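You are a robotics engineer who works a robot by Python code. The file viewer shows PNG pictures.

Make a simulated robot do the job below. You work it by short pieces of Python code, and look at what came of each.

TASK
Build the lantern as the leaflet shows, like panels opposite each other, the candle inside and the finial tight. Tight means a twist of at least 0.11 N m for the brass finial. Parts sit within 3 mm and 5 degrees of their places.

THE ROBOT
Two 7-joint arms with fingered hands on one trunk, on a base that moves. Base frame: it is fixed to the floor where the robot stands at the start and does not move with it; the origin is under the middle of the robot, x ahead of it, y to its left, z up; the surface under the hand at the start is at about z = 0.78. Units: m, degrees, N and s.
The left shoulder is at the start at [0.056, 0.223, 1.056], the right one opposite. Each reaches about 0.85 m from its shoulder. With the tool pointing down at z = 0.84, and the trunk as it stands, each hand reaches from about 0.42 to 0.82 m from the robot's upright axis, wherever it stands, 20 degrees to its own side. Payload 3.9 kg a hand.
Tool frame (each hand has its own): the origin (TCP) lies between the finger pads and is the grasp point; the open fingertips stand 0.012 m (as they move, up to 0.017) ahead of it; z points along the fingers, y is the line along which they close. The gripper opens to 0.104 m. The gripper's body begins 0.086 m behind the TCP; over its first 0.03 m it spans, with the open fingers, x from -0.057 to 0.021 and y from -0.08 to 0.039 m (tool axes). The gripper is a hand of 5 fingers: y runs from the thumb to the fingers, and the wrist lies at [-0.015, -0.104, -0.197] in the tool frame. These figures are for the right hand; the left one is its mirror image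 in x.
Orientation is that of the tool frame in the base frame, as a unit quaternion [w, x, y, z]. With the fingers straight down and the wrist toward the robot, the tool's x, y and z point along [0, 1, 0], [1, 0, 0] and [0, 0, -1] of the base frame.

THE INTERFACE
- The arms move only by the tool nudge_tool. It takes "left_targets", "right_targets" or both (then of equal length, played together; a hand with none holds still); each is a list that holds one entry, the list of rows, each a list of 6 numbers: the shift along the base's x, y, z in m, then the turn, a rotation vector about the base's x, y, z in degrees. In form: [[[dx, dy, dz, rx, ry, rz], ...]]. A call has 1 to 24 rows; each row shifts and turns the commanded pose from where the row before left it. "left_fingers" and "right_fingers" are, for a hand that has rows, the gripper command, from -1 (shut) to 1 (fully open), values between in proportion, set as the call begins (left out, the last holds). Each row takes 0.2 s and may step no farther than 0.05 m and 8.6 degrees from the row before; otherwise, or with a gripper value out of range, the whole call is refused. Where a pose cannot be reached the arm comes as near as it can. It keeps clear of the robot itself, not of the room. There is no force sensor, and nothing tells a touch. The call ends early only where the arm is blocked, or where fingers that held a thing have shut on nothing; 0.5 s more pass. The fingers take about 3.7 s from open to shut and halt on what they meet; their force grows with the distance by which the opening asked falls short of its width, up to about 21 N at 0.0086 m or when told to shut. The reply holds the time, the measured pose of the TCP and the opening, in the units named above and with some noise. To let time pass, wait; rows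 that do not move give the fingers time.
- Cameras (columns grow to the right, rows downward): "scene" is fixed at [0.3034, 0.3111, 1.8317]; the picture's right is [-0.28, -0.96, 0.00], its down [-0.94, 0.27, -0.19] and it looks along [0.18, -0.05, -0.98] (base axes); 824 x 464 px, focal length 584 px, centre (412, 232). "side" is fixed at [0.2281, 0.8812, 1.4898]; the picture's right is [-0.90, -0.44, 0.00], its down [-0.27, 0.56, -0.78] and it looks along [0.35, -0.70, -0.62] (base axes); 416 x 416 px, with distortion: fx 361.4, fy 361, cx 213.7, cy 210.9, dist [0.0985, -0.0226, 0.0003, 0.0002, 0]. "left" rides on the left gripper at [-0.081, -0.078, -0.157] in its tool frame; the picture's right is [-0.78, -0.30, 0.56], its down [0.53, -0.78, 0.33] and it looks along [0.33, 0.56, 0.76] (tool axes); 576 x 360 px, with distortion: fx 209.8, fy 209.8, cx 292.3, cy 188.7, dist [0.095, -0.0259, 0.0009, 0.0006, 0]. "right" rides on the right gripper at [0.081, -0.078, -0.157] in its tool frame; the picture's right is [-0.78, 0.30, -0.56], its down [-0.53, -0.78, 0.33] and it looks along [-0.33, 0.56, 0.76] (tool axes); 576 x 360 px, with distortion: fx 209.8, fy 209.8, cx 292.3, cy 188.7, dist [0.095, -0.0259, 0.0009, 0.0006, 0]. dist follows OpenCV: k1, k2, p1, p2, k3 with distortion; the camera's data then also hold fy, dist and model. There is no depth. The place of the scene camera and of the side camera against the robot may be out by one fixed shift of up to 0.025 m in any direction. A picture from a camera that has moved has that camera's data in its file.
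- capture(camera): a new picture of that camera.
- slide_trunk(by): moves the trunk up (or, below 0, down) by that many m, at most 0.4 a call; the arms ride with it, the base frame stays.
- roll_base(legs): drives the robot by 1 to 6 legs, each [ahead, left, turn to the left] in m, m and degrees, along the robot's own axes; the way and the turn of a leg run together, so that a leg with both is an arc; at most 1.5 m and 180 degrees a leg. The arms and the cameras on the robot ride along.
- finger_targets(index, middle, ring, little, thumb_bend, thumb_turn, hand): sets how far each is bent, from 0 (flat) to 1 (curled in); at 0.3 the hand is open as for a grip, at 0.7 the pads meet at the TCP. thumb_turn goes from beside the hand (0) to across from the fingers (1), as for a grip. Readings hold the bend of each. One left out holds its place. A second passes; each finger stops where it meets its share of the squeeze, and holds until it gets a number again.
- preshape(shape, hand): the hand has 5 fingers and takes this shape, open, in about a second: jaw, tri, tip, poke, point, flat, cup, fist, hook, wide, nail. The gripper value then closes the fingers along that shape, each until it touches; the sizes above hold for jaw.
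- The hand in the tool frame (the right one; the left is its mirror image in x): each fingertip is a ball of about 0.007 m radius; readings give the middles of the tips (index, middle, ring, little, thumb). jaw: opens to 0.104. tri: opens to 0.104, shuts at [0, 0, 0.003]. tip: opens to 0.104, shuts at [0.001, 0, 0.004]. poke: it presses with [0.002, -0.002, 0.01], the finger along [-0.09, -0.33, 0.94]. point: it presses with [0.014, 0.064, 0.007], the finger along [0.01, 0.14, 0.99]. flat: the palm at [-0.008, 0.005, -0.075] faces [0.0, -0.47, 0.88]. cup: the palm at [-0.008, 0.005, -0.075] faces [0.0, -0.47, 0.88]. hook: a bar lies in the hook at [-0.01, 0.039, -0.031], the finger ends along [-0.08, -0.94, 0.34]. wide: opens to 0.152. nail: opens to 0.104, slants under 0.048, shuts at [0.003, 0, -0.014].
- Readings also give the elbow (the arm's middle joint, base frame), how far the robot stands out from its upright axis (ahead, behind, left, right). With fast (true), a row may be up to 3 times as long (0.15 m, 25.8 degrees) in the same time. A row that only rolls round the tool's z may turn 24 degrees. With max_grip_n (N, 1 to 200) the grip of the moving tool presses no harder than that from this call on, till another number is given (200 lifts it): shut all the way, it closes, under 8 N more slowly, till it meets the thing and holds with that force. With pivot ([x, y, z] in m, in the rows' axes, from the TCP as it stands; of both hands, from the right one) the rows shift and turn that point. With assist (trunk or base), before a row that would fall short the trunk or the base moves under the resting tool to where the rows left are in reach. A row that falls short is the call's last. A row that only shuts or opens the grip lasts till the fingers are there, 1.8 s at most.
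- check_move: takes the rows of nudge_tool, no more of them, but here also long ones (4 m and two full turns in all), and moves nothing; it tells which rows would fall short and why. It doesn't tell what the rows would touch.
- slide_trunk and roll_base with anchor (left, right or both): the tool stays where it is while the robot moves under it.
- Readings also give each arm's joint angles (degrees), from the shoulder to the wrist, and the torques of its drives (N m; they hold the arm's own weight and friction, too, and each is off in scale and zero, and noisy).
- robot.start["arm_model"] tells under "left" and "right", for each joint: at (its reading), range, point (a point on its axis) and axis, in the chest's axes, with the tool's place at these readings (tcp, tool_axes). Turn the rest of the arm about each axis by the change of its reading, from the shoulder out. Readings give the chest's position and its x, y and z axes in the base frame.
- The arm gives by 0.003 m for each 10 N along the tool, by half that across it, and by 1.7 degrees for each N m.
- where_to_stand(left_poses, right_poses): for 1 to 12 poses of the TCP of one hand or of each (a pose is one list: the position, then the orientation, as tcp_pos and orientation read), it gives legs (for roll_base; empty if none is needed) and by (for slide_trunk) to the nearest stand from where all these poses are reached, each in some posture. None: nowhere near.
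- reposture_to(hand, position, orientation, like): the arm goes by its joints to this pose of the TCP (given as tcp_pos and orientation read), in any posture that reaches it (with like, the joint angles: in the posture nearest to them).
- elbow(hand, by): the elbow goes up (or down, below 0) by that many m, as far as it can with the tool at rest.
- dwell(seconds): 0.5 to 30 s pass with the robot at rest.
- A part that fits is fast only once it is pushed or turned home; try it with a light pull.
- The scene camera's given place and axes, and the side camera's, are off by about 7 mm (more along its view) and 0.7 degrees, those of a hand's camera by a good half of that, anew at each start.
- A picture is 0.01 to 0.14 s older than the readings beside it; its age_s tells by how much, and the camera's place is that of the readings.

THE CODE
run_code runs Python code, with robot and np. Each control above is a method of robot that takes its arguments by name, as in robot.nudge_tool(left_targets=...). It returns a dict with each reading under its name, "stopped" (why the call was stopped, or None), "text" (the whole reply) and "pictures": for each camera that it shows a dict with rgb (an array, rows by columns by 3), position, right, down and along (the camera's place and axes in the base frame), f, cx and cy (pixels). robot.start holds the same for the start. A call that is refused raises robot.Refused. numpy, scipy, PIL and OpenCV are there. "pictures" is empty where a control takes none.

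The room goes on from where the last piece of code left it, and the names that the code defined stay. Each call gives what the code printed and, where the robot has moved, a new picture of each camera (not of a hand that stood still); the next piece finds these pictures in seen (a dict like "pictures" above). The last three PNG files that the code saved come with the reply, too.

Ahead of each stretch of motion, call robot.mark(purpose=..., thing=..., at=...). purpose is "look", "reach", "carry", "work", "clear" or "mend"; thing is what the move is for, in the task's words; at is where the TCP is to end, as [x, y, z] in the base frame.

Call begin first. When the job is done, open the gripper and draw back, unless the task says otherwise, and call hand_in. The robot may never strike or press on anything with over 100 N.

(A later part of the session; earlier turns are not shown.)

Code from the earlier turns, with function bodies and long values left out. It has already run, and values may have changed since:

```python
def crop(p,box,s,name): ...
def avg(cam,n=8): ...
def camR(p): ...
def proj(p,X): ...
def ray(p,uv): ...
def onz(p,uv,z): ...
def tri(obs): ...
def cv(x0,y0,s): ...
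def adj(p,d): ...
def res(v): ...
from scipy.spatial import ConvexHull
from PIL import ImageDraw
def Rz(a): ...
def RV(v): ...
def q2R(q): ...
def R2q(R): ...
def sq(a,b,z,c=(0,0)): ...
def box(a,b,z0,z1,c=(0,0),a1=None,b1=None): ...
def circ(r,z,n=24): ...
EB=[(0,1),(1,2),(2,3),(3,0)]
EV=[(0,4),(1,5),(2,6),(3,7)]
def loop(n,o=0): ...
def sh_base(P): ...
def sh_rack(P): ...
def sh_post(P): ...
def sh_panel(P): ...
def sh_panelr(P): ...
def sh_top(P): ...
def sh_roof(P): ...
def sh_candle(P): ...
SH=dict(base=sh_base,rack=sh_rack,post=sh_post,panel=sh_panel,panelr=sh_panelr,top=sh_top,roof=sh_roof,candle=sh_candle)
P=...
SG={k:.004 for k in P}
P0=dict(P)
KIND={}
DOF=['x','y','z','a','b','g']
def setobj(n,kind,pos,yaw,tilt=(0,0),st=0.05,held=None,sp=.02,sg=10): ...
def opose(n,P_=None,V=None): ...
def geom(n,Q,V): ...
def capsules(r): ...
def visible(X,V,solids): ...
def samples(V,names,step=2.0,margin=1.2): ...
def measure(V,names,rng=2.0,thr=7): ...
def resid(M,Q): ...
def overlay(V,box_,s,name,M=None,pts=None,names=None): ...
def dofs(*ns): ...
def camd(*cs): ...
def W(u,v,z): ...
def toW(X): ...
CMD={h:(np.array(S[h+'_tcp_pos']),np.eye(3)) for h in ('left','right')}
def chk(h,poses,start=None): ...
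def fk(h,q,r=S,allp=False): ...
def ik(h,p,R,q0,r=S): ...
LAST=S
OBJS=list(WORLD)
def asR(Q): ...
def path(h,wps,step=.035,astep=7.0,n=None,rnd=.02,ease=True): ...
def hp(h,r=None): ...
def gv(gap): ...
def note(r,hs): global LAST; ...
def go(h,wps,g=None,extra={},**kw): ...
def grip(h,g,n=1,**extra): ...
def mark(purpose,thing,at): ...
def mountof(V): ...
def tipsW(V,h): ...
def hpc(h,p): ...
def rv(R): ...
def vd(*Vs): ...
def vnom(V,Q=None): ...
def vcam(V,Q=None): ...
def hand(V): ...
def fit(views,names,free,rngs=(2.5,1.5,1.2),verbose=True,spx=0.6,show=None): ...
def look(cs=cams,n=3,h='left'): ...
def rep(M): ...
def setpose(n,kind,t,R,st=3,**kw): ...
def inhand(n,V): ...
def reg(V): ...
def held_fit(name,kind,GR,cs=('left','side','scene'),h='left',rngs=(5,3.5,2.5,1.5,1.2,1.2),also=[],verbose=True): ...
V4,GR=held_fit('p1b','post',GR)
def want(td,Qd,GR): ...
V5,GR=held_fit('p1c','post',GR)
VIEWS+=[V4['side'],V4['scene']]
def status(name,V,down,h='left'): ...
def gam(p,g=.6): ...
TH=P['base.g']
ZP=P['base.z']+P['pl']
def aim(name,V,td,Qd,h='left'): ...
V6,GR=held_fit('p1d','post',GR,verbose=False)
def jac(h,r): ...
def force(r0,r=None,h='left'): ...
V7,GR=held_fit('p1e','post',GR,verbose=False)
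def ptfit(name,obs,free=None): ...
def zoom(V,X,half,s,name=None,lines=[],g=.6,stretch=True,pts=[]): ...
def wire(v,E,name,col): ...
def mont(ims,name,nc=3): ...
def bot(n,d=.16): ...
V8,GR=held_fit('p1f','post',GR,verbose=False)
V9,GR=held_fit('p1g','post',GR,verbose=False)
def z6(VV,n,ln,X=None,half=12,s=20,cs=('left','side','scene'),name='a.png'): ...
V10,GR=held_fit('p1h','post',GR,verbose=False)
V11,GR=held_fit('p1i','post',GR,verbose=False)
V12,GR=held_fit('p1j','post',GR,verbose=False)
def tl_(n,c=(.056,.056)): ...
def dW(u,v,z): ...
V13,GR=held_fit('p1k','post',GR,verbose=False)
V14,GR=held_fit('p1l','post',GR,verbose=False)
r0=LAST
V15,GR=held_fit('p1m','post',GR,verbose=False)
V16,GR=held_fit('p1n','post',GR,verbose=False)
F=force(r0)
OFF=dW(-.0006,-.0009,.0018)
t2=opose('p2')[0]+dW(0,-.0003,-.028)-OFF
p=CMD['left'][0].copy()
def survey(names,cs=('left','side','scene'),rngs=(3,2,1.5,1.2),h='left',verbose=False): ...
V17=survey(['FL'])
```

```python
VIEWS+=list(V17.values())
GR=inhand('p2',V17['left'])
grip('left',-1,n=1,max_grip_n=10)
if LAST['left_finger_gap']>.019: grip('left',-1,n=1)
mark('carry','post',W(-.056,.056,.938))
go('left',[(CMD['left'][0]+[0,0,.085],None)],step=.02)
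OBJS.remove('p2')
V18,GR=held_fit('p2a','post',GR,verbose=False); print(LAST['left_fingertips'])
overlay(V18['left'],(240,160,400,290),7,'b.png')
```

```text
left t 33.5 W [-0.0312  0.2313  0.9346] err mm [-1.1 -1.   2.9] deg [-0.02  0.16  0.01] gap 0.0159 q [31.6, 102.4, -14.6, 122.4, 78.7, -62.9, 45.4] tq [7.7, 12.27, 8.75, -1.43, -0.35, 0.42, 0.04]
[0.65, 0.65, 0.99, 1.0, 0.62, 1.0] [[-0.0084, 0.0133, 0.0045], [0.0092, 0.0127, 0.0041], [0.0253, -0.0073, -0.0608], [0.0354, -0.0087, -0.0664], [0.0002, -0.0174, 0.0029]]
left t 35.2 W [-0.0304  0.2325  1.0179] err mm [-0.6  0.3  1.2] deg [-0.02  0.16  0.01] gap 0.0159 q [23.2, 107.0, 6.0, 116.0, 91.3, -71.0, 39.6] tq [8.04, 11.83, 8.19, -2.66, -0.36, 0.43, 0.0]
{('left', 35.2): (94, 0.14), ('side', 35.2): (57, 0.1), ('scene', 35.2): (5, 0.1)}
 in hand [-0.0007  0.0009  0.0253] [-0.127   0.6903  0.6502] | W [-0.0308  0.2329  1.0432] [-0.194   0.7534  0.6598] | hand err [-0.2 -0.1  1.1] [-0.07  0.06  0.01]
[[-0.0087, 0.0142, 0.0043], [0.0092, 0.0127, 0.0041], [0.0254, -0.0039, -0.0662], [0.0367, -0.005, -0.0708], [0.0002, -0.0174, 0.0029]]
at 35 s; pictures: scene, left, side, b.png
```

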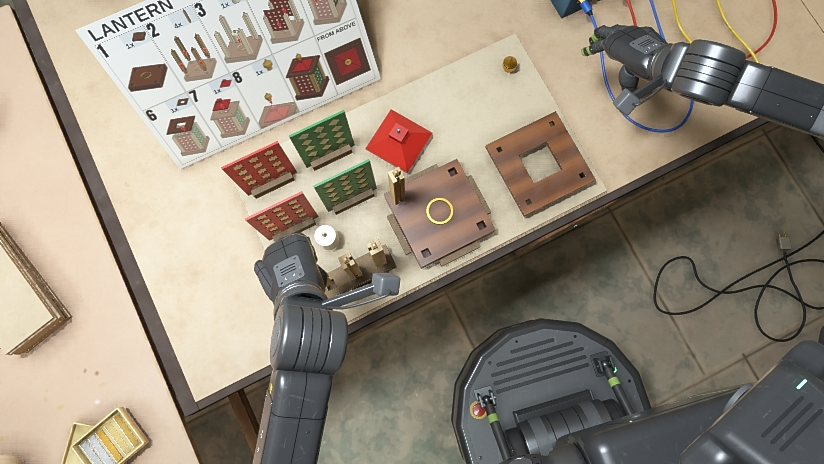

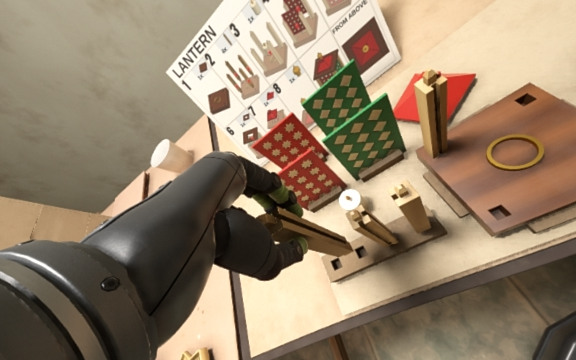

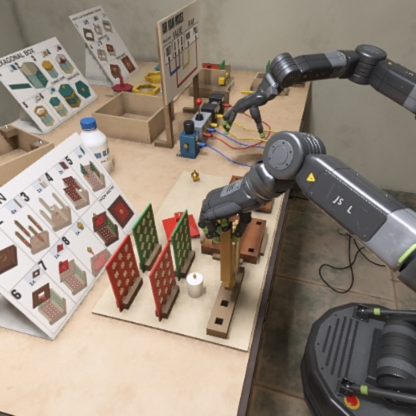

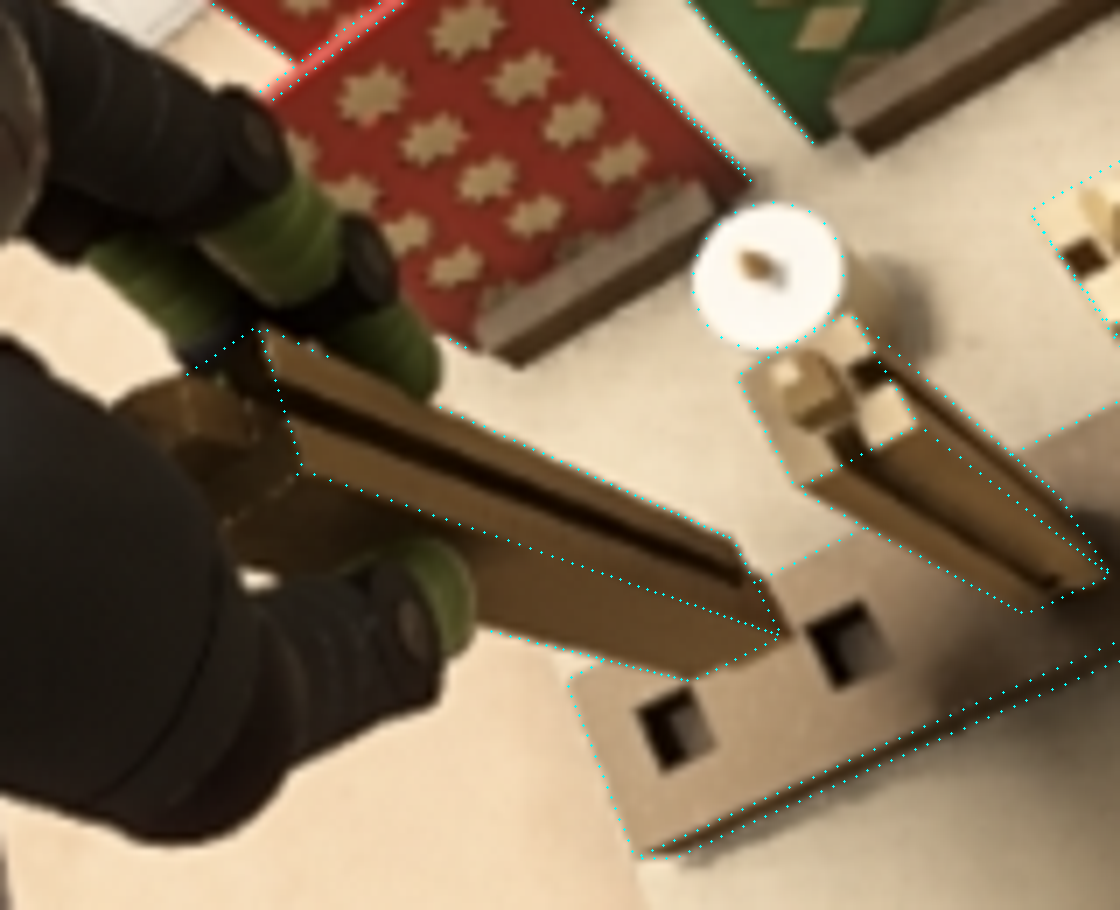

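```python
for k,v,s in (('tw',.0128,.001),('tl',.020,.0005)): P[k]=P0[k]=v; SG[k]=s
def topsegs(w):
    V=[];E=[]; c=sq(w,w,0)
    for i,j in EB:
        o=len(V); V+=[c[i],c[i]+(c[j]-c[i])*.36,c[j]+(c[i]-c[j])*.36,c[j]]; E+=[(o,o+1),(o+2,o+3)]
    return np.array(V),E,False
def sh_postT(P): return [(box(P['pw'],P['pw'],-P['pl'],0),EV,True),(box(.008,.008,0,.012),[],True),(box(P['tw'],P['tw'],-P['pl']-P['tl'],-P['pl']),EB+EV,True),topsegs(P['pw'])]
SH['postT']=sh_postT
HL=[(V4,'p1b'),(V5,'p1c'),(V6,'p1d'),(V7,'p1e'),(V8,'p1f'),(V9,'p1g'),(V10,'p1h'),(V11,'p1i'),(V12,'p1j'),(V13,'p1k'),(V14,'p1l'),(V15,'p1m'),(V18,'p2a')]
for V,n in HL: KIND[n]='postT'
ns=[n for V,n in HL]
M=fit([v for V,n in HL for v in V.values()],ns,dofs(*ns)+['tw','tl'],rngs=(1.5,1.2,1.2),show=['dims'])
for V,n in HL: G=status(n,V['left'],.17)
GR=G
p,R=want(W(-.056,.056,ZP+.026),TH,GR); p=p-dW(-.0004,-.0004,.0012)
go('left',[(W(-.078,.222,1.017),None),(W(-.078,.10,1.015),R),(p+[0,0,.04],R),(p,R)],step=.035,rnd=.012)
V19,GR=held_fit('p2b','postT',GR,verbose=False); status('p2b',V19['left'],.17)
z6(V19,'p2b',tl_('p2b',(-.056,.056)))
```

```text
n 2052 med|e| 0.131
dims tw=13.07(0.48) tl=19.87(0.46)
p1b in hand [-0.0001  0.0002  0.0223] [-0.32  0.5   1.11] | top [-0.03    0.2806  1.0412] bottom [-0.0317  0.2794  0.8712] yaw 1.24 | hand err [-0.1 -1.   1. ] [-0.05  0.07  0.18]
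p1c in hand [-0.      0.0005  0.0224] [-0.74  0.69  1.35] | top [0.0553 0.0573 0.9942] bottom [0.0546 0.0578 0.8242] yaw -89.79 | hand err [-1.2  0.9  2. ] [0.04 0.04 0.13]
p1d in hand [0.0001 0.0005 0.0222] [-0.58  0.59  1.09] | top [0.0557 0.0558 0.9863] bottom [0.0576 0.0546 0.8163] yaw -90.53 | hand err [-1.   0.4  1.8] [ 0.24  0.07 -0.06]
p1e in hand [ 0.0073 -0.005   0.033 ] [  0.88   5.19 -14.14] | top [0.0485 0.0477 0.9816] bottom [0.0582 0.0562 0.8121] yaw -105.13 | hand err [-1.5 -2.4  8.5] [-0.62 -0.28 -0.05]
p1f in hand [ 0.0063 -0.007   0.0347] [  1.34   5.19 -21.62] | top [0.0468 0.0512 0.9893] bottom [0.058  0.0602 0.8199] yaw -112.64 | hand err [-1.4  0.2  1.6] [-0.23 -0.02 -0.06]
p1g in hand [ 0.0039 -0.0057  0.0343] [ -0.16   3.19 -13.85] | top [0.057  0.0589 0.9873] bottom [0.0539 0.0517 0.8174] yaw -82.25 | hand err [-0.3  0.2  1.6] [-0.16 -0.07 -0.08]
p1h in hand [ 0.0026 -0.0053  0.0333] [ -0.42   1.85 -12.71] | top [0.0549 0.0584 0.9859] bottom [0.0567 0.0525 0.8161] yaw -88.36 | hand err [-0.8  0.6  1.5] [-0.29 -0.11  0.2 ]
p1i in hand [ 0.0019 -0.0052  0.0337] [ -0.85   1.33 -11.91] | top [0.0555 0.0563 0.9864] bottom [0.0553 0.0543 0.8164] yaw -89.36 | hand err [-0.8  0.   1.1] [-0.16 -0.04 -0.08]
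p1j in hand [ 0.0017 -0.0053  0.0345] [ -0.62   1.17 -12.16] | top [0.0558 0.0565 0.9844] bottom [0.0574 0.0556 0.8144] yaw -90.32 | hand err [-0.7 -0.3  3.7] [-0.28 -0.26  0.12]
p1k in hand [ 0.0015 -0.0058  0.0342] [  0.05   0.99 -12.4 ] | top [0.0531 0.0573 0.984 ] bottom [0.0567 0.056  0.8141] yaw -90.53 | hand err [-1.5  0.2  3.7] [-0.29 -0.28  0.15]
p1l in hand [ 0.0008 -0.0058  0.0348] [ -0.26   0.6  -12.1 ] | top [0.0577 0.056  0.9869] bottom [0.0553 0.0555 0.8169] yaw -89.74 | hand err [-0.2 -0.3  1. ] [-0.13  0.01  0.08]
p1m in hand [ 0.0019 -0.0053  0.0333] [ -0.73   1.57 -12.3 ] | top [0.0579 0.0544 0.9809] bottom [0.0538 0.0568 0.811 ] yaw -89.92 | hand err [-1.1 -0.9  1.3] [-0.1  -0.01  0.12]
p2a in hand [-0.0007  0.001   0.0252] [-0.16  0.69  0.73] | top [-0.0308  0.233   1.043 ] bottom [-0.0331  0.2323  0.873 ] yaw 0.74 | hand err [-0.2 -0.1  1.1] [-0.07  0.06  0.01]
left t 37.6 W [-0.0553  0.0539  0.9645] err mm [-0.4 -1.7  1.5] deg [-0.16  0.26  0.25] gap 0.0159 q [-8.6, 134.1, 28.2, 132.0, 83.7, -54.8, 83.8] tq [11.07, 5.78, 6.1, -3.75, -0.48, 0.04, -0.03]
{('left', 37.6): (75, 0.08), ('side', 37.6): (25, 0.37)}
 in hand [-0.0016 -0.0001  0.0269] [0.4871 0.1306 0.6759] | W [-0.0577  0.0536  0.9913] [ 0.5468 -0.4173  0.1293] | hand err [-1.2 -1.8  1.4] [-0.09  0.15  0.18]
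p2b in hand [-0.0016 -0.0001  0.0269] [0.49 0.13 0.68] | top [-0.0577  0.0536  0.9913] bottom [-0.0564  0.0552  0.8213] yaw 0.13 | hand err [-1.2 -1.8  1.4] [-0.09  0.15  0.18]
at 38 s; pictures: scene, left, side, a.png
```

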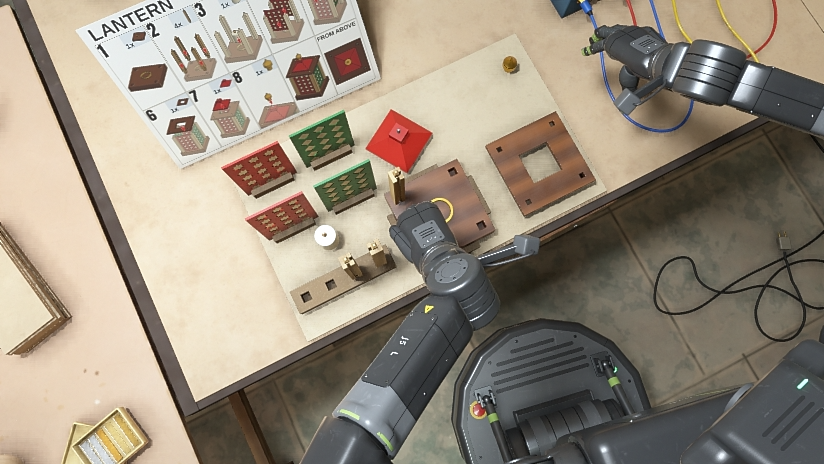

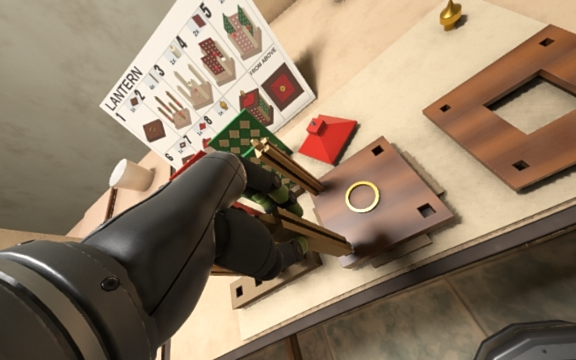

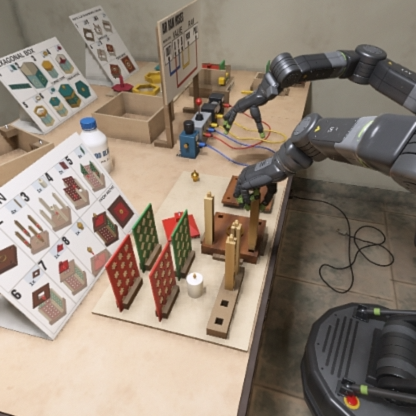

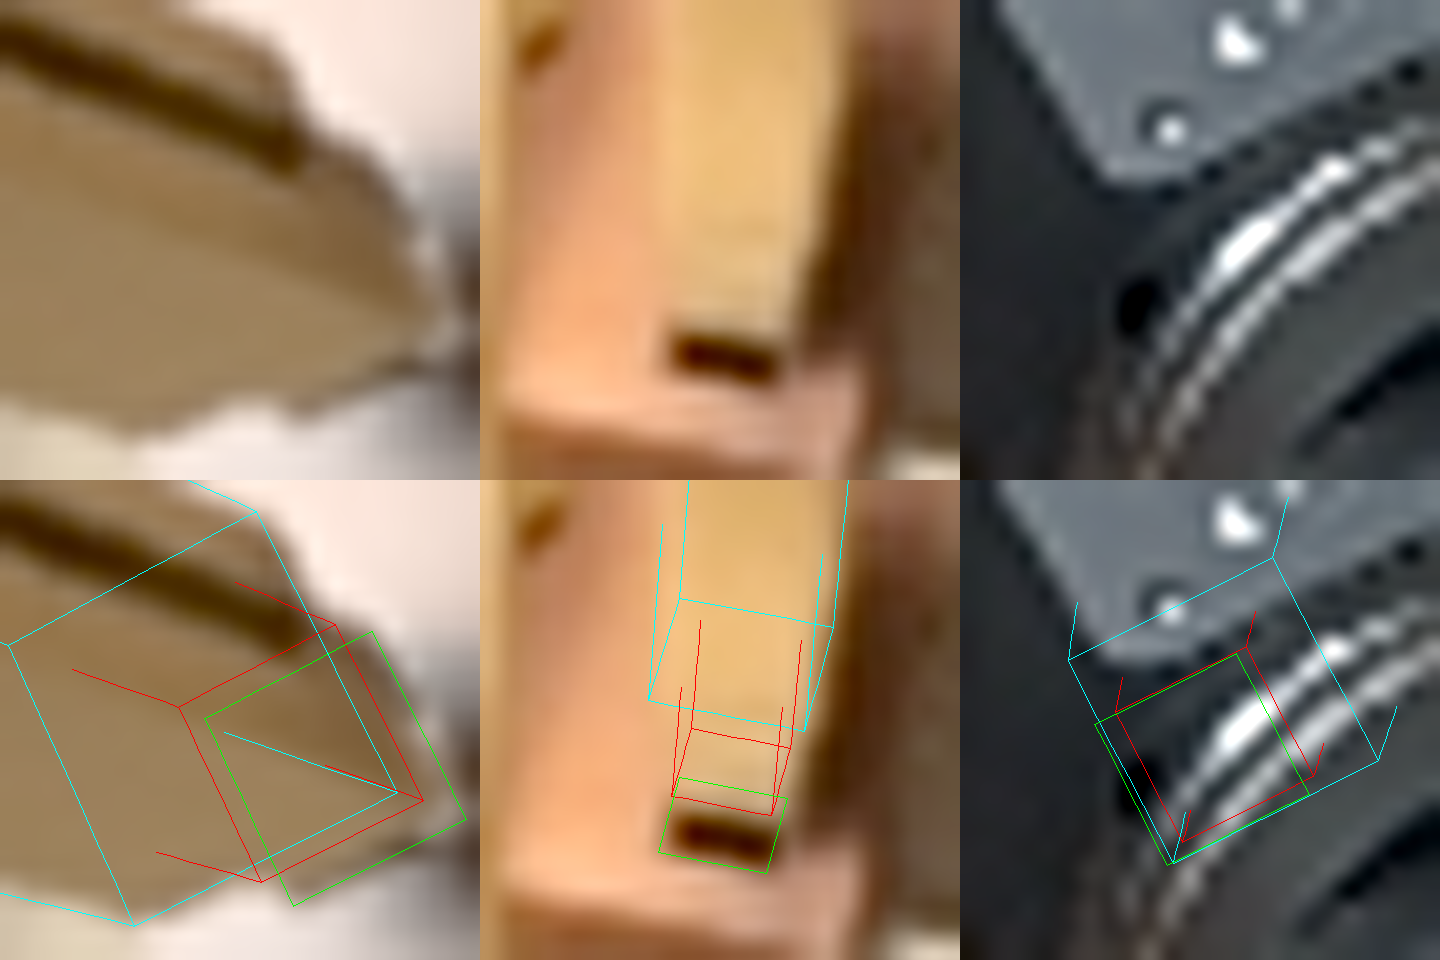

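```python
def sh_postT(P): return [(box(P['pw'],P['pw'],-P['pl'],0),EV+EB,True),(box(.008,.008,0,.012),[],True),(box(P['tw'],P['tw'],-P['pl']-P['tl'],-P['pl']),EB+EV,True),topsegs(P['pw'])]
SH['postT']=sh_postT; P['tl']=.02; P['tw']=.013
_samples=samples if 'SAMP0' not in globals() else SAMP0; SAMP0=_samples
def samples(V,names,step=2.0,margin=1.2):
    out=SAMP0(V,[n for n in names if KIND[n]!='postT'],step,margin)
    ns=[n for n in names if KIND[n]=='postT']
    if ns:
        for n,s in SAMP0(V,ns,min(step,1.0),min(margin,.9)).items():
            hull=ConvexHull(proj(vcam(V),geom(n,P,V)[2][0])).equations
            ins=(s['u']@hull[:,:2].T+hull[:,2]).max(1)<.9; ok=~(ins&(s['I']<4)&(s['J']<4))
            out[n]={k:v[ok] for k,v in s.items()}
    return out
HL.append((V19,'p2b')); ns=[n for V,n in HL]
M=fit([v for V,n in HL for v in V.values()],ns,dofs(*ns),rngs=(2,1.5,1.2,1.2),show=['dims'])
for V,n in HL: G=status(n,V['left'],.17)
def showM(V,M,n,X,half,s,lines=[]):
    im=zoom(V,X,half,s,lines=lines); u=proj(vcam(V),np.array(X))[0]; o=np.array([int(u[0]-half),int(u[1]-half)]); d=ImageDraw.Draw(im)
    for m in M:
        if m['V'] is V and (n is None or m['n']==n):
            for x,y in (m['ut']-o)*s: d.ellipse([x-2,y-2,x+2,y+2],fill='blue')
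    return im
mont([showM(V['left'],M,n,bot(n),12,20,tl_(n,(-.056,.056))) for V,n in HL[-2:]]+[showM(V19['side'],M,'p2b',bot('p2b'),12,20,tl_('p2b',(-.056,.056)))]+[showM(V['left'],M,n,bot(n,.03),40,6) for V,n in HL[-2:]]+[showM(V19['side'],M,'p2b',bot('p2b',.09),30,8)],'a.png')
```

```text
n 4061 med|e| 0.127
p1b in hand [-0.0002  0.      0.0227] [-0.26  0.49  1.11] | top [-0.0301  0.2804  1.0416] bottom [-0.0318  0.2794  0.8716] yaw 1.24 | hand err [-0.1 -1.   1. ] [-0.05  0.07  0.18]
p1c in hand [-0.0003  0.0002  0.0229] [-0.55  0.51  1.45] | top [0.0551 0.0575 0.9947] bottom [0.055  0.0575 0.8247] yaw -89.7 | hand err [-1.2  0.9  2. ] [0.04 0.04 0.13]
p1d in hand [0.0001 0.0005 0.0223] [-0.57  0.6   1.11] | top [0.0557 0.0558 0.9863] bottom [0.0576 0.0546 0.8163] yaw -90.51 | hand err [-1.   0.4  1.8] [ 0.24  0.07 -0.06]
p1e in hand [ 0.0063 -0.0059  0.0348] [  1.5    4.58 -13.93] | top [0.0476 0.0487 0.9833] bottom [0.0588 0.0552 0.8138] yaw -104.91 | hand err [-1.5 -2.4  8.5] [-0.62 -0.28 -0.05]
p1f in hand [ 0.0063 -0.0069  0.0346] [  1.31   5.2  -21.49] | top [0.0469 0.0511 0.9892] bottom [0.058  0.0602 0.8198] yaw -112.51 | hand err [-1.4  0.2  1.6] [-0.23 -0.02 -0.06]
p1g in hand [ 0.0037 -0.0059  0.0346] [ -0.08   3.12 -13.69] | top [0.0568 0.059  0.9875] bottom [0.054  0.0517 0.8177] yaw -82.09 | hand err [-0.3  0.2  1.6] [-0.16 -0.07 -0.08]
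p1h in hand [ 0.0025 -0.0054  0.0335] [ -0.34   1.77 -12.7 ] | top [0.0548 0.0585 0.9861] bottom [0.0569 0.0524 0.8162] yaw -88.35 | hand err [-0.8  0.6  1.5] [-0.29 -0.11  0.2 ]
p1i in hand [ 0.0019 -0.0053  0.0338] [ -0.77   1.28 -11.77] | top [0.0555 0.0563 0.9865] bottom [0.0555 0.0542 0.8165] yaw -89.23 | hand err [-0.8  0.   1.1] [-0.16 -0.04 -0.08]
p1j in hand [ 0.0015 -0.0056  0.0349] [ -0.42   1.01 -12.18] | top [0.0556 0.0567 0.9848] bottom [0.0578 0.0554 0.8148] yaw -90.34 | hand err [-0.7 -0.3  3.7] [-0.28 -0.26  0.12]
p1k in hand [ 0.001  -0.0063  0.0352] [  0.44   0.65 -12.31] | top [0.0525 0.0577 0.9849] bottom [0.0574 0.0556 0.815 ] yaw -90.43 | hand err [-1.5  0.2  3.7] [-0.29 -0.28  0.15]
p1l in hand [ 0.0008 -0.0058  0.0348] [ -0.27   0.61 -12.08] | top [0.0577 0.056  0.9869] bottom [0.0553 0.0556 0.817 ] yaw -89.72 | hand err [-0.2 -0.3  1. ] [-0.13  0.01  0.08]
p1m in hand [ 0.0016 -0.0056  0.0339] [ -0.36   1.25 -12.24] | top [0.0575 0.0546 0.9815] bottom [0.0547 0.0562 0.8115] yaw -89.85 | hand err [-1.1 -0.9  1.3] [-0.1  -0.01  0.12]
p2a in hand [-0.0007  0.001   0.0252] [-0.18  0.69  0.81] | top [-0.0308  0.233   1.043 ] bottom [-0.033   0.2323  0.873 ] yaw 0.82 | hand err [-0.2 -0.1  1.1] [-0.07  0.06  0.01]
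p2b in hand [-0.0011  0.0005  0.0258] [0.03 0.56 0.7 ] | top [-0.0571  0.0542  0.9902] bottom [-0.0572  0.0545  0.8202] yaw 0.15 | hand err [-1.2 -1.8  1.4] [-0.09  0.15  0.18]
at 38 s; pictures: a.png
```

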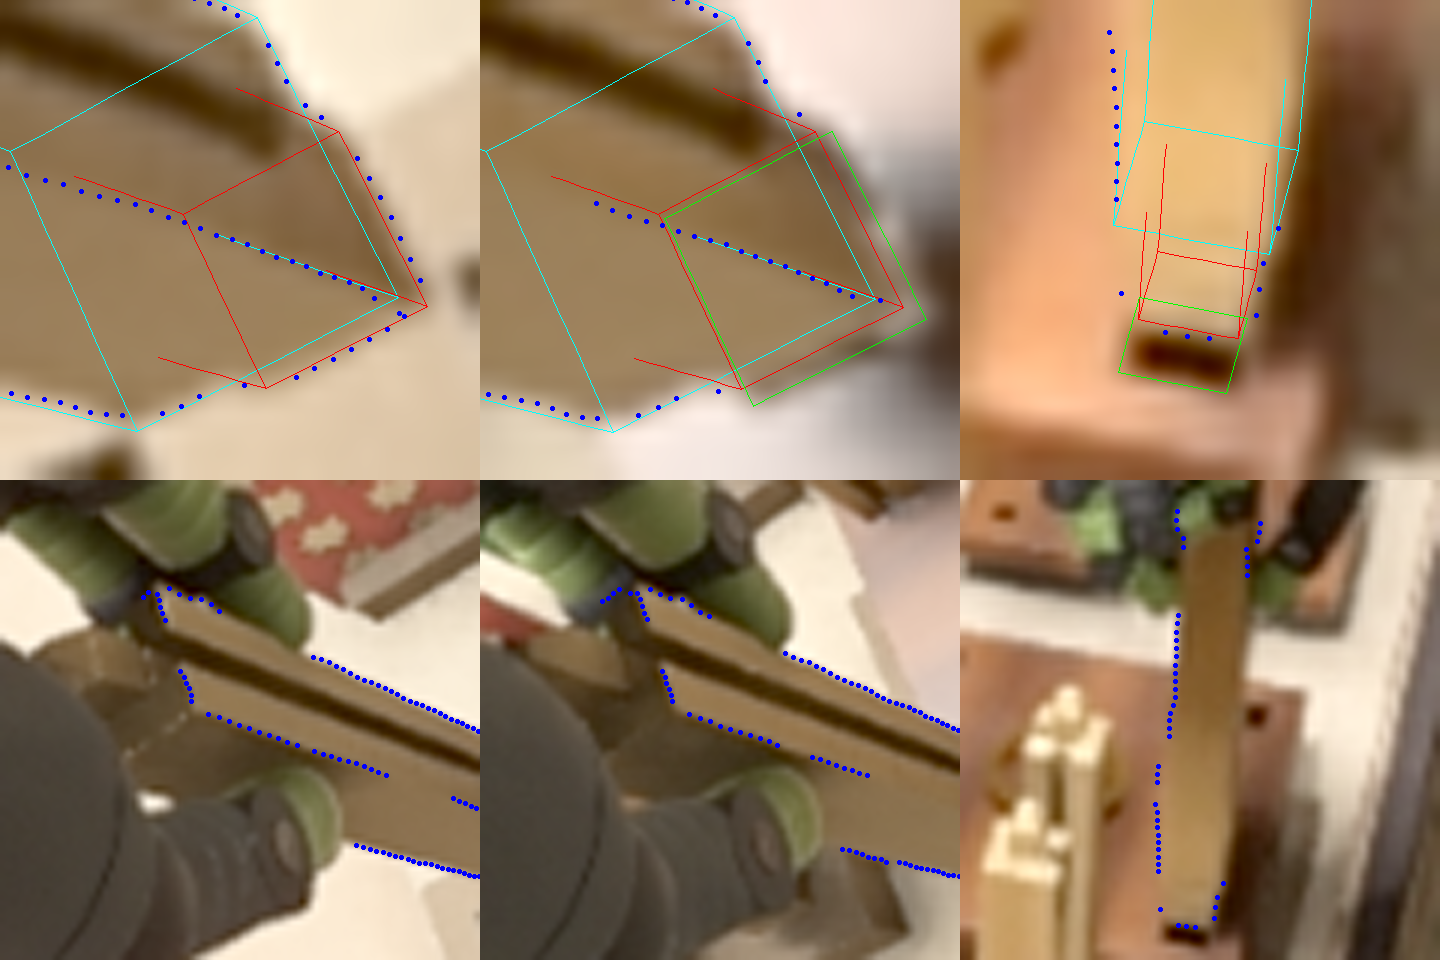

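```python
def tipfix(n,c,z):
    b=toW(bot(n,.17)); return dW(c[0]-b[0],c[1]-b[1],P['base.z']+z-b[2])
c=(-.056,.056)
go('left',[(CMD['left'][0]+tipfix('p2b',c,.0025),None)],n=2); r0=LAST
V20,GR=held_fit('p2c','postT',GR,verbose=False,rngs=(2,1.5,1.2)); status('p2c',V20['left'],.17)
d=tipfix('p2c',c,-.002); print(d)
if np.linalg.norm(d[:2])<.0009:
    go('left',[(CMD['left'][0]+d*[1,1,.2],None),(CMD['left'][0]+d,None)],n=3,rnd=0,ease=False); F=force(r0)
    V20,GR=held_fit('p2d','postT',GR,verbose=False,rngs=(2,1.5,1.2)); status('p2d',V20['left'],.17)
    z6(V20,'p2d',tl_('p2d',c))
```

```text
left t 38.3 W [-0.0536  0.0566  0.9601] err mm [-0.1 -0.4  1.4] deg [-0.16  0.26  0.17] gap 0.0159 q [-9.1, 133.8, 27.7, 132.0, 82.7, -54.5, 84.0] tq [10.48, 5.89, 6.16, -3.67, -0.51, 0.08, 0.05]
{('left', 38.3): (143, 0.1), ('side', 38.3): (47, 0.25)}
 in hand [-0.001   0.0006  0.0256] [0.0298 0.5703 0.5835] | W [-0.0552  0.0568  0.9859] [ 0.1605 -0.0051  0.0388] | hand err [-0.5 -0.9  1.7] [-0.03  0.12  0.18]
p2c in hand [-0.001   0.0006  0.0256] [0.03 0.57 0.58] | top [-0.0552  0.0568  0.9859] bottom [-0.0551  0.0572  0.8159] yaw 0.04 | hand err [-0.5 -0.9  1.7] [-0.03  0.12  0.18]
[-0.0006 -0.0014 -0.0045]
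at 38 s; pictures: scene, left, side
```

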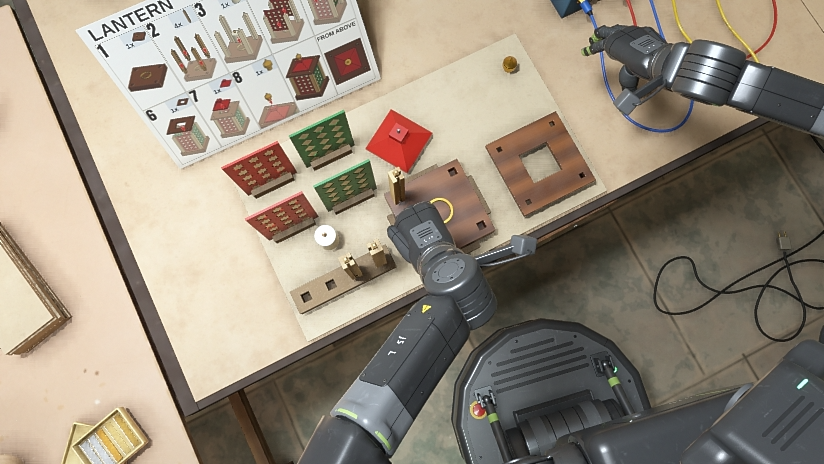

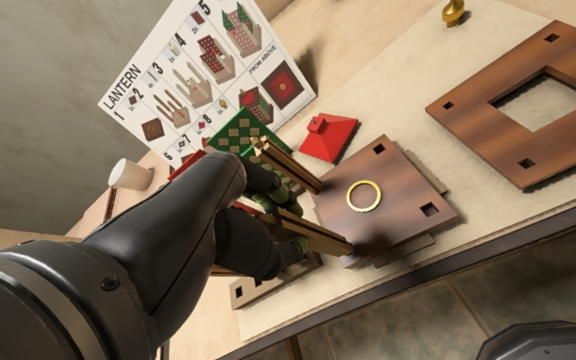

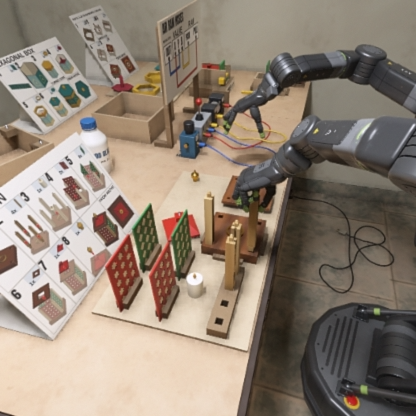

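```python
go('left',[(CMD['left'][0]+tipfix('p2c',c,.0018)*[.9,.9,1],None)],n=1); r0=LAST
V20,GR=held_fit('p2c','postT',GR,verbose=False,rngs=(2,1.5,1.2)); status('p2c',V20['left'],.17)
d=tipfix('p2c',c,-.002); print(d)
if np.abs(Rz(TH).T@d)[:2].max()<.0007:
    go('left',[(CMD['left'][0]+d*[.8,.8,0],None),(CMD['left'][0]+d*[.8,.8,1],None)],n=3,rnd=0,ease=False); F=force(r0)
    V20,GR=held_fit('p2d','postT',GR,verbose=False,rngs=(2,1.5,1.2)); status('p2d',V20['left'],.17)
    z6(V20,'p2d',tl_('p2d',c))
```

```text
left t 38.7 W [-0.0547  0.0546  0.9593] err mm [-0.2 -1.4  1.4] deg [-0.16  0.26  0.25] gap 0.0159 q [-9.2, 133.9, 27.8, 132.1, 82.6, -54.5, 84.3] tq [10.33, 6.79, 6.5, -3.53, -0.56, 0.08, 0.06]
{('left', 38.7): (138, 0.09), ('side', 38.7): (56, 0.32)}
 in hand [-0.0004  0.0012  0.0246] [-0.1331  0.7283  0.5192] | W [-0.0554  0.0564  0.9845] [-0.0497  0.1064 -0.0004] | hand err [-0.5 -0.7  2. ] [-0.07  0.07  0.21]
p2c in hand [-0.0004  0.0012  0.0246] [-0.13  0.73  0.52] | top [-0.0554  0.0564  0.9845] bottom [-0.0557  0.0562  0.8145] yaw -0.0 | hand err [-0.5 -0.7  2. ] [-0.07  0.07  0.21]
[-0.0002 -0.0003 -0.0031]
left t 39.5 W [-0.0556  0.0547  0.9563] err mm [-1.  -1.3  1.5] deg [-0.16  0.26  0.25] gap 0.0159 q [-9.5, 134.0, 27.7, 132.5, 81.9, -54.4, 85.1] tq [10.2, 6.91, 5.89, -3.55, -0.52, 0.1, 0.07]
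 force [ 0.7  0.2 -1.2] torque [-0.08  0.05 -0.04]
{('left', 39.5): (138, 0.08), ('side', 39.5): (48, 0.31)}
 in hand [-0.0006  0.001   0.0247] [0.0579 0.5302 0.5563] | W [-0.0561  0.0555  0.9819] [ 0.1685 -0.0385  0.0427] | hand err [-0.8 -1.2  2.4] [-0.05  0.12  0.22]
p2d in hand [-0.0006  0.001   0.0247] [0.06 0.53 0.56] | top [-0.0561  0.0555  0.9819] bottom [-0.056   0.056   0.8119] yaw 0.04 | hand err [-0.8 -1.2  2.4] [-0.05  0.12  0.22]
at 40 s; pictures: scene, left, side, a.png
```

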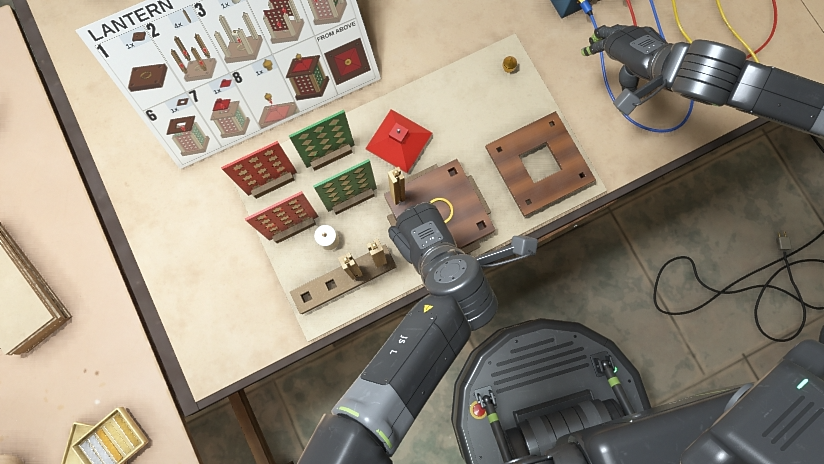

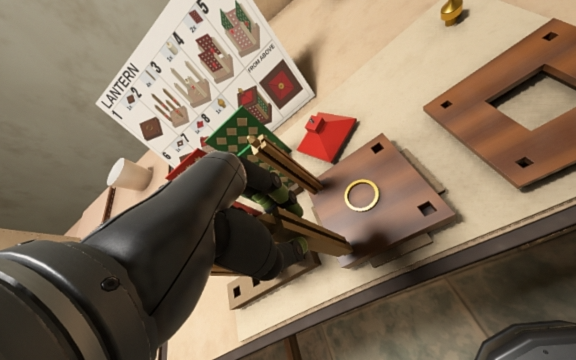

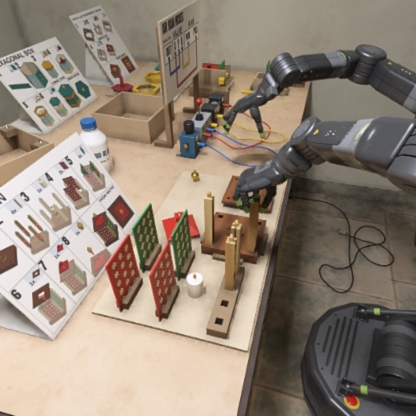

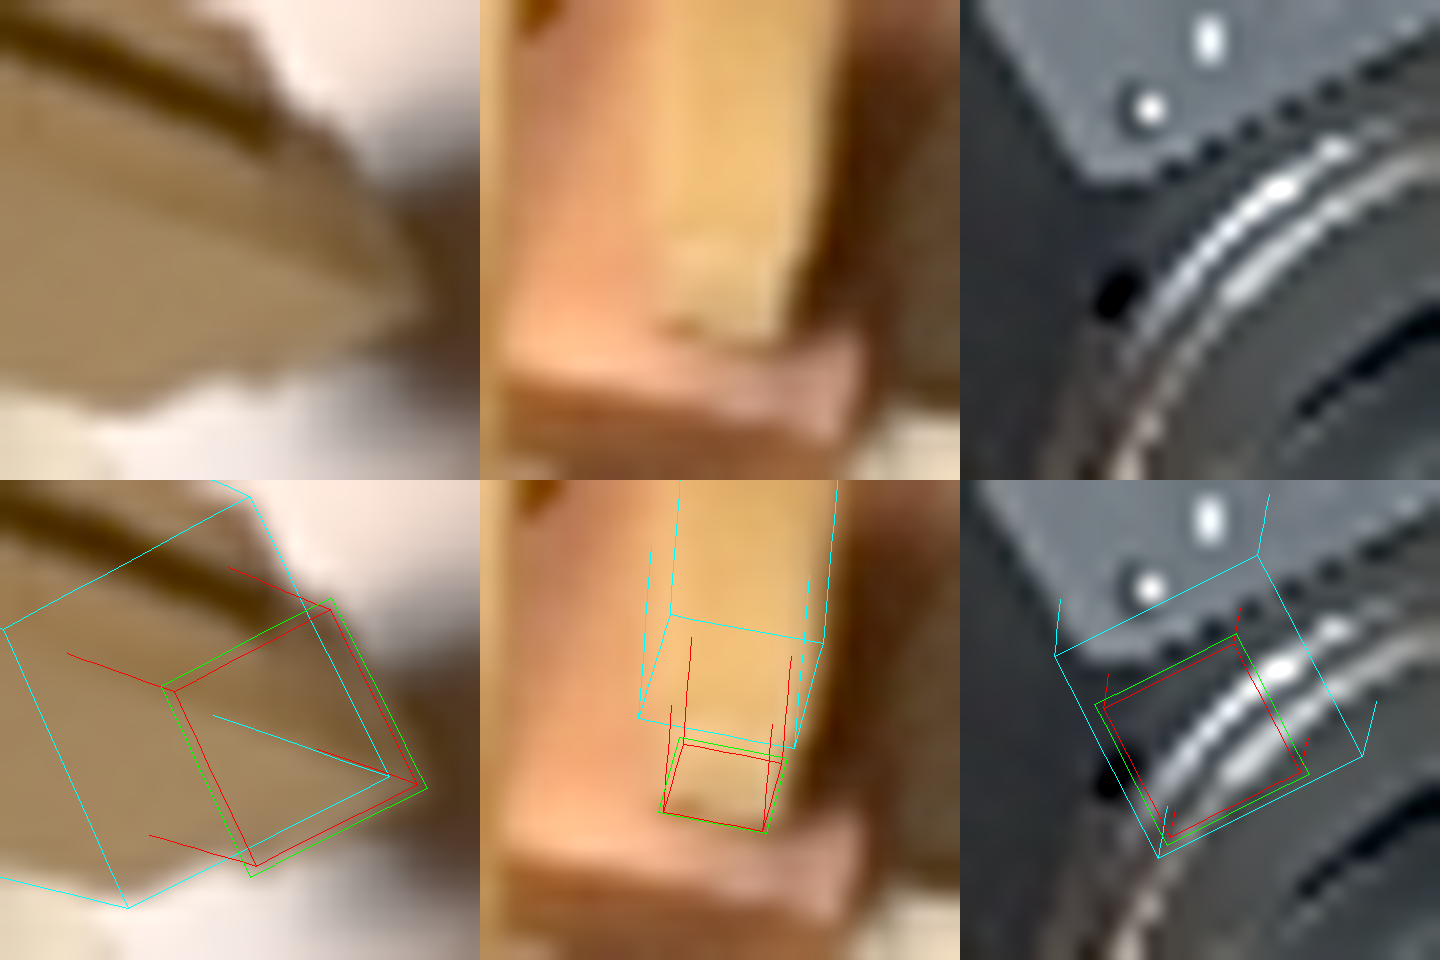

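```python
def seat(n,r0):
    rest=P[n+'.z']-ZP; p=CMD['left'][0].copy()
    mark('work','post',p-[0,0,rest])
    go('left',[(p-[0,0,rest+.002],None)],step=.005,ease=False); return force(r0)
F=seat('p2d',r0)
V21,GR=held_fit('p2e','post',GR,verbose=False); status('p2e',V21['left'],.15)
assert abs(P['p2e.z']-ZP)<.002
mark('clear','post',CMD['left'][0]+[0,0,.065])
go('left',[(CMD['left'][0]+dW(0,0,.002),None)],g=gv(.042),n=2)
OFF=dW(-.0004,-.0010,.0012)
t3=opose('p3')[0]+dW(.0005,-.0004,-.025)-OFF
mark('reach','post',t3)
p=CMD['left'][0].copy(); p[2]=1.0
go('left',[(p,None),(np.r_[t3[:2],1.0],TH),(t3,TH)],step=.035,astep=8,rnd=.012)
setobj('NL','post',W(-.056,.056,ZP),TH,st=2,sg=4,sp=.003); OBJS.append('NL')
V22=survey(['FL','NL']); print(inhand('p3',V22['left'])[0],rv(inhand('p3',V22['left'])[1]),LAST['left_fingertips'])
```

```text
left t 41.0 W [-0.0542  0.0534  0.9377] err mm [ 0.6 -2.3  3.5] deg [-0.22  0.01  0.17] gap 0.0148 q [-12.6, 134.2, 26.8, 133.4, 76.8, -53.1, 89.1] tq [7.84, 6.62, 4.38, -2.54, -0.12, 0.05, -0.09]
 force [ 1.4  0.4 -7.1] torque [-0.08  0.17 -0.16]
{('left', 41.0): (95, 0.09), ('side', 41.0): (26, 0.23)}
 in hand [-0.0007  0.0012  0.0256] [ 0.2416  1.0004 -0.7908] | W [-0.0551  0.0553  0.9635] [ 0.2774  0.3106 -1.3399] | hand err [ 0.4 -1.7  3.7] [-0.13  0.    0.18]
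p2e in hand [-0.0007  0.0012  0.0256] [ 0.24  1.   -0.79] | top [-0.0551  0.0553  0.9635] bottom [-0.0559  0.0561  0.8135] yaw -1.34 | hand err [ 0.4 -1.7  3.7] [-0.13  0.    0.18]
left t 41.9 W [-0.0541  0.0533  0.9375] err mm [ 0.7 -2.4  1.3] deg [-0.16  0.26  0.25] gap 0.0231 q [-12.5, 134.2, 26.9, 133.4, 77.1, -53.2, 89.0] tq [11.56, 6.77, 6.46, -3.44, -0.38, -0.07, -0.05]
left t 44.4 W [-0.0309  0.1829  0.9329] err mm [-0.9 -1.7  1.5] deg [0.   0.   0.01] gap 0.0422 q [7.0, 108.2, 7.6, 126.2, 77.0, -60.2, 57.3] tq [8.93, 11.24, 7.9, -1.77, -0.47, 0.24, 0.07]
FL top [0.0557 0.0561 0.9634] bot [0.0564 0.0559 0.8134] yaw -89.13 {('left', 44.4): (170, 0.07), ('side', 44.4): (32, 0.13), ('scene', 44.4): (43, 0.15)}
NL top [-0.0564  0.0562  0.9643] bot [-0.0561  0.056   0.8143] yaw -0.75 {('left', 44.4): (182, 0.11), ('side', 44.4): (3, 0.39), ('scene', 44.4): (33, 0.1)}
hand [-0.0298  0.1826  0.9318] err [-0.1 -1.8  0.4] [-0.02  0.01 -0.14]
[-0.0008  0.0012  0.0258] [ 0.0116 -0.1285  0.6203] [[-0.0088, 0.0275, 0.004], [0.0094, 0.0276, 0.0034], [0.0248, -0.0072, -0.0554], [0.0371, -0.0088, -0.0619], [-0.0001, -0.0292, 0.0034]]
at 44 s; pictures: scene, left, side
```

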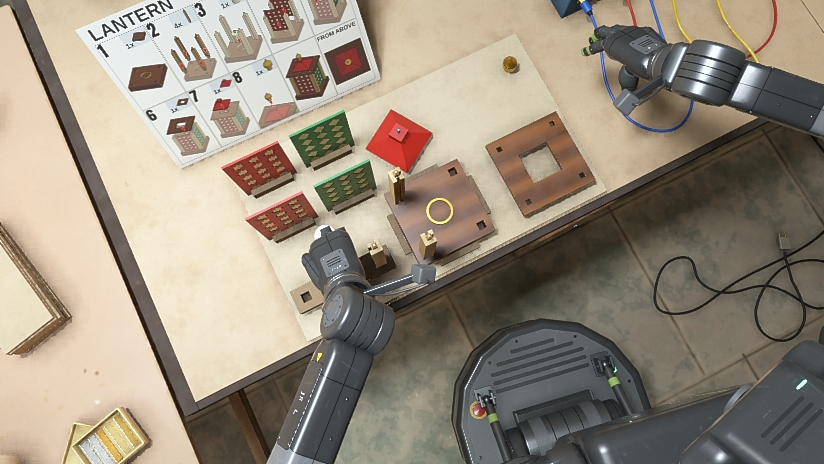

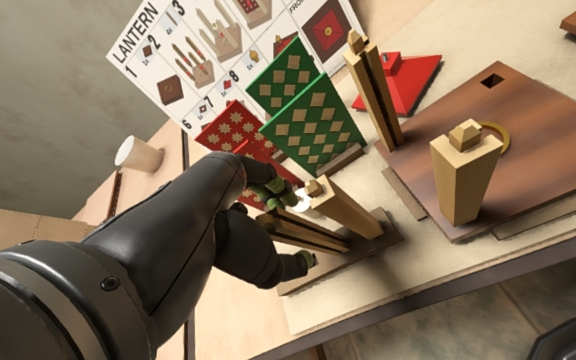

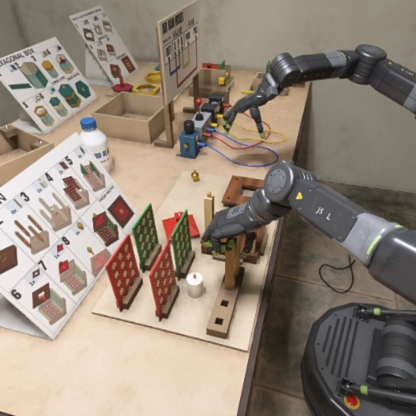

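```python
VIEWS+=list(V22.values())
GR=inhand('p3',V22['left']); GR=(GR[0]-[0,.0007,0],GR[1])
go('left',[(CMD['left'][0]+dW(0,.0006,0),None)],g=-1,n=1)
grip('left',-1,n=1)
if LAST['left_finger_gap']>.019: grip('left',-1,n=1)
mark('carry','post',W(.056,-.056,.938))
go('left',[(CMD['left'][0]+[0,0,.08],None)],step=.02)
OBJS.remove('p3')
V23,GR=held_fit('p3a','postT',GR,verbose=False); print(LAST['left_fingertips'])
assert np.abs(rv(GR[1])).max()<5
p,R=want(W(.056,-.056,ZP+.026),TH-90,GR); p=p-dW(-.001,0,.0015)
go('left',[(W(.014,.18,1.011),TH-8),(W(.012,.11,1.011),TH-30),(W(0,.06,1.011),TH-45),(W(.003,.005,1.011),TH-65),(p+[0,0,.04],R),(p,R)],step=.035,astep=8,rnd=.012)
V24,GR=held_fit('p3b','postT',GR,verbose=False); status('p3b',V24['left'],.17)
c=(.056,-.056); z6(V24,'p3b',tl_('p3b',c))
```

```text
left t 46.4 W [-0.0297  0.1826  0.9325] err mm [ 0.4 -2.4  1.1] deg [0.   0.   0.01] gap 0.0157 q [7.2, 108.1, 7.4, 126.2, 76.9, -60.3, 57.2] tq [8.58, 11.25, 8.44, -1.9, -0.4, 0.34, 0.03]
left t 46.7 W [-0.0296  0.1825  0.9326] err mm [ 0.5 -2.5  1.2] deg [0.   0.   0.01] gap 0.0155 q [7.2, 108.1, 7.4, 126.2, 76.9, -60.3, 57.2] tq [8.53, 11.6, 8.5, -1.97, -0.42, 0.34, 0.04]
[0.64, 0.64, 1.0, 1.0, 0.64, 1.0] [[-0.0099, 0.0155, 0.0042], [0.0083, 0.015, 0.004], [0.0238, -0.0069, -0.0634], [0.0359, -0.0077, -0.0687], [0.0011, -0.0144, 0.0027]]
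left t 48.3 W [-0.0306  0.1837  1.0141] err mm [-0.7 -1.5  2.7] deg [ 0.02 -0.16  0.01] gap 0.0141 q [11.8, 114.0, 14.3, 120.1, 91.8, -65.6, 49.2] tq [8.86, 11.03, 8.11, -3.42, -0.33, 0.33, -0.05]
{('left', 48.3): (146, 0.1), ('side', 48.3): (72, 0.45)}
 in hand [-0.0035 -0.0028  0.0305] [  0.0316  -0.1514 -15.7996] | W [-0.0339  0.1816  1.0443] [  0.0467  -0.2317 -15.9165] | hand err [-0.6 -0.7  2.4] [ 0.   -0.08 -0.12]
[[-0.0099, 0.0155, 0.0042], [0.0083, 0.015, 0.004], [0.0254, -0.0051, -0.0644], [0.0368, -0.0052, -0.071], [0.0011, -0.0144, 0.0027]]
Traceback (most recent call last):
  File "code37", line 11, in <module>
    assert np.abs(rv(GR[1])).max()<5
           ^^^^^^^^^^^^^^^^^^^^^^^^^
AssertionError
at 48 s; pictures: scene, left, side
```

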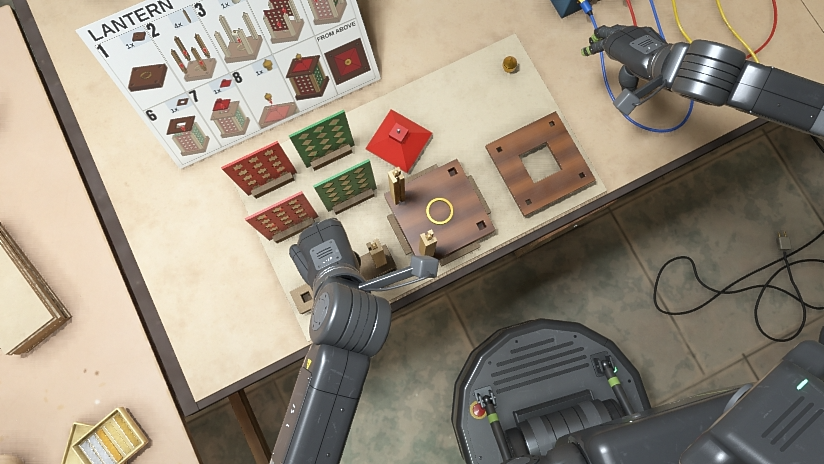

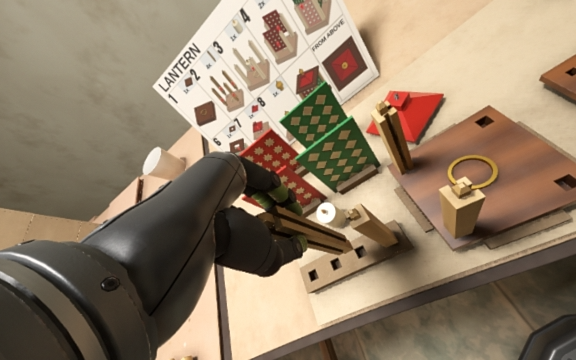

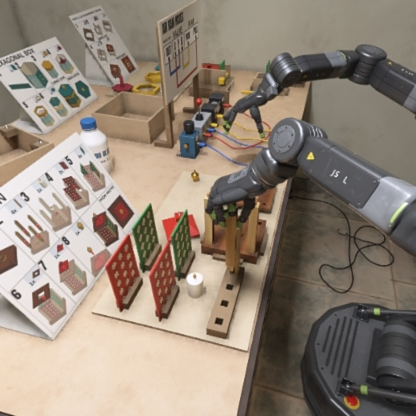

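```python
a=overlay(V23['left'],(250,190,370,270),6,None)
p,R=hand(V23['left']); G0=inhand('p3',V22['left']); setpose('p3a','postT',p+R@(G0[0]+[.001,-.0007,0]),R@G0[1],sp=.002,sg=2)
M=fit(list(V23.values()),['p3a'],dofs('p3a'),rngs=(2,1.5,1.2,1.2)); rep(M); GR=status('p3a',V23['left'],.17)
b=overlay(V23['left'],(250,190,370,270),6,None); mont([a,b,showM(V23['left'],M,'p3a',bot('p3a',.05),45,6),showM(V23['side'],M,'p3a',bot('p3a',.09),35,8)],'a.png',2)
```

```text
n 217 med|e| 0.14
p3a x=439.54(0.29) y=378.02(0.37) z=1039.45(0.54) a=-0.72(0.11) b=0.28(0.13) g=11.67(0.52)
{('left', 48.3): (163, 0.1), ('side', 48.3): (54, 0.45)}
p3a in hand [0.0005 0.0011 0.0257] [-0.73  0.35  1.08] | top [-0.0298  0.1855  1.0395] bottom [-0.0306  0.1833  0.8695] yaw 0.96 | hand err [-0.6 -0.7  2.4] [ 0.   -0.08 -0.12]
at 48 s; pictures: a.png
```

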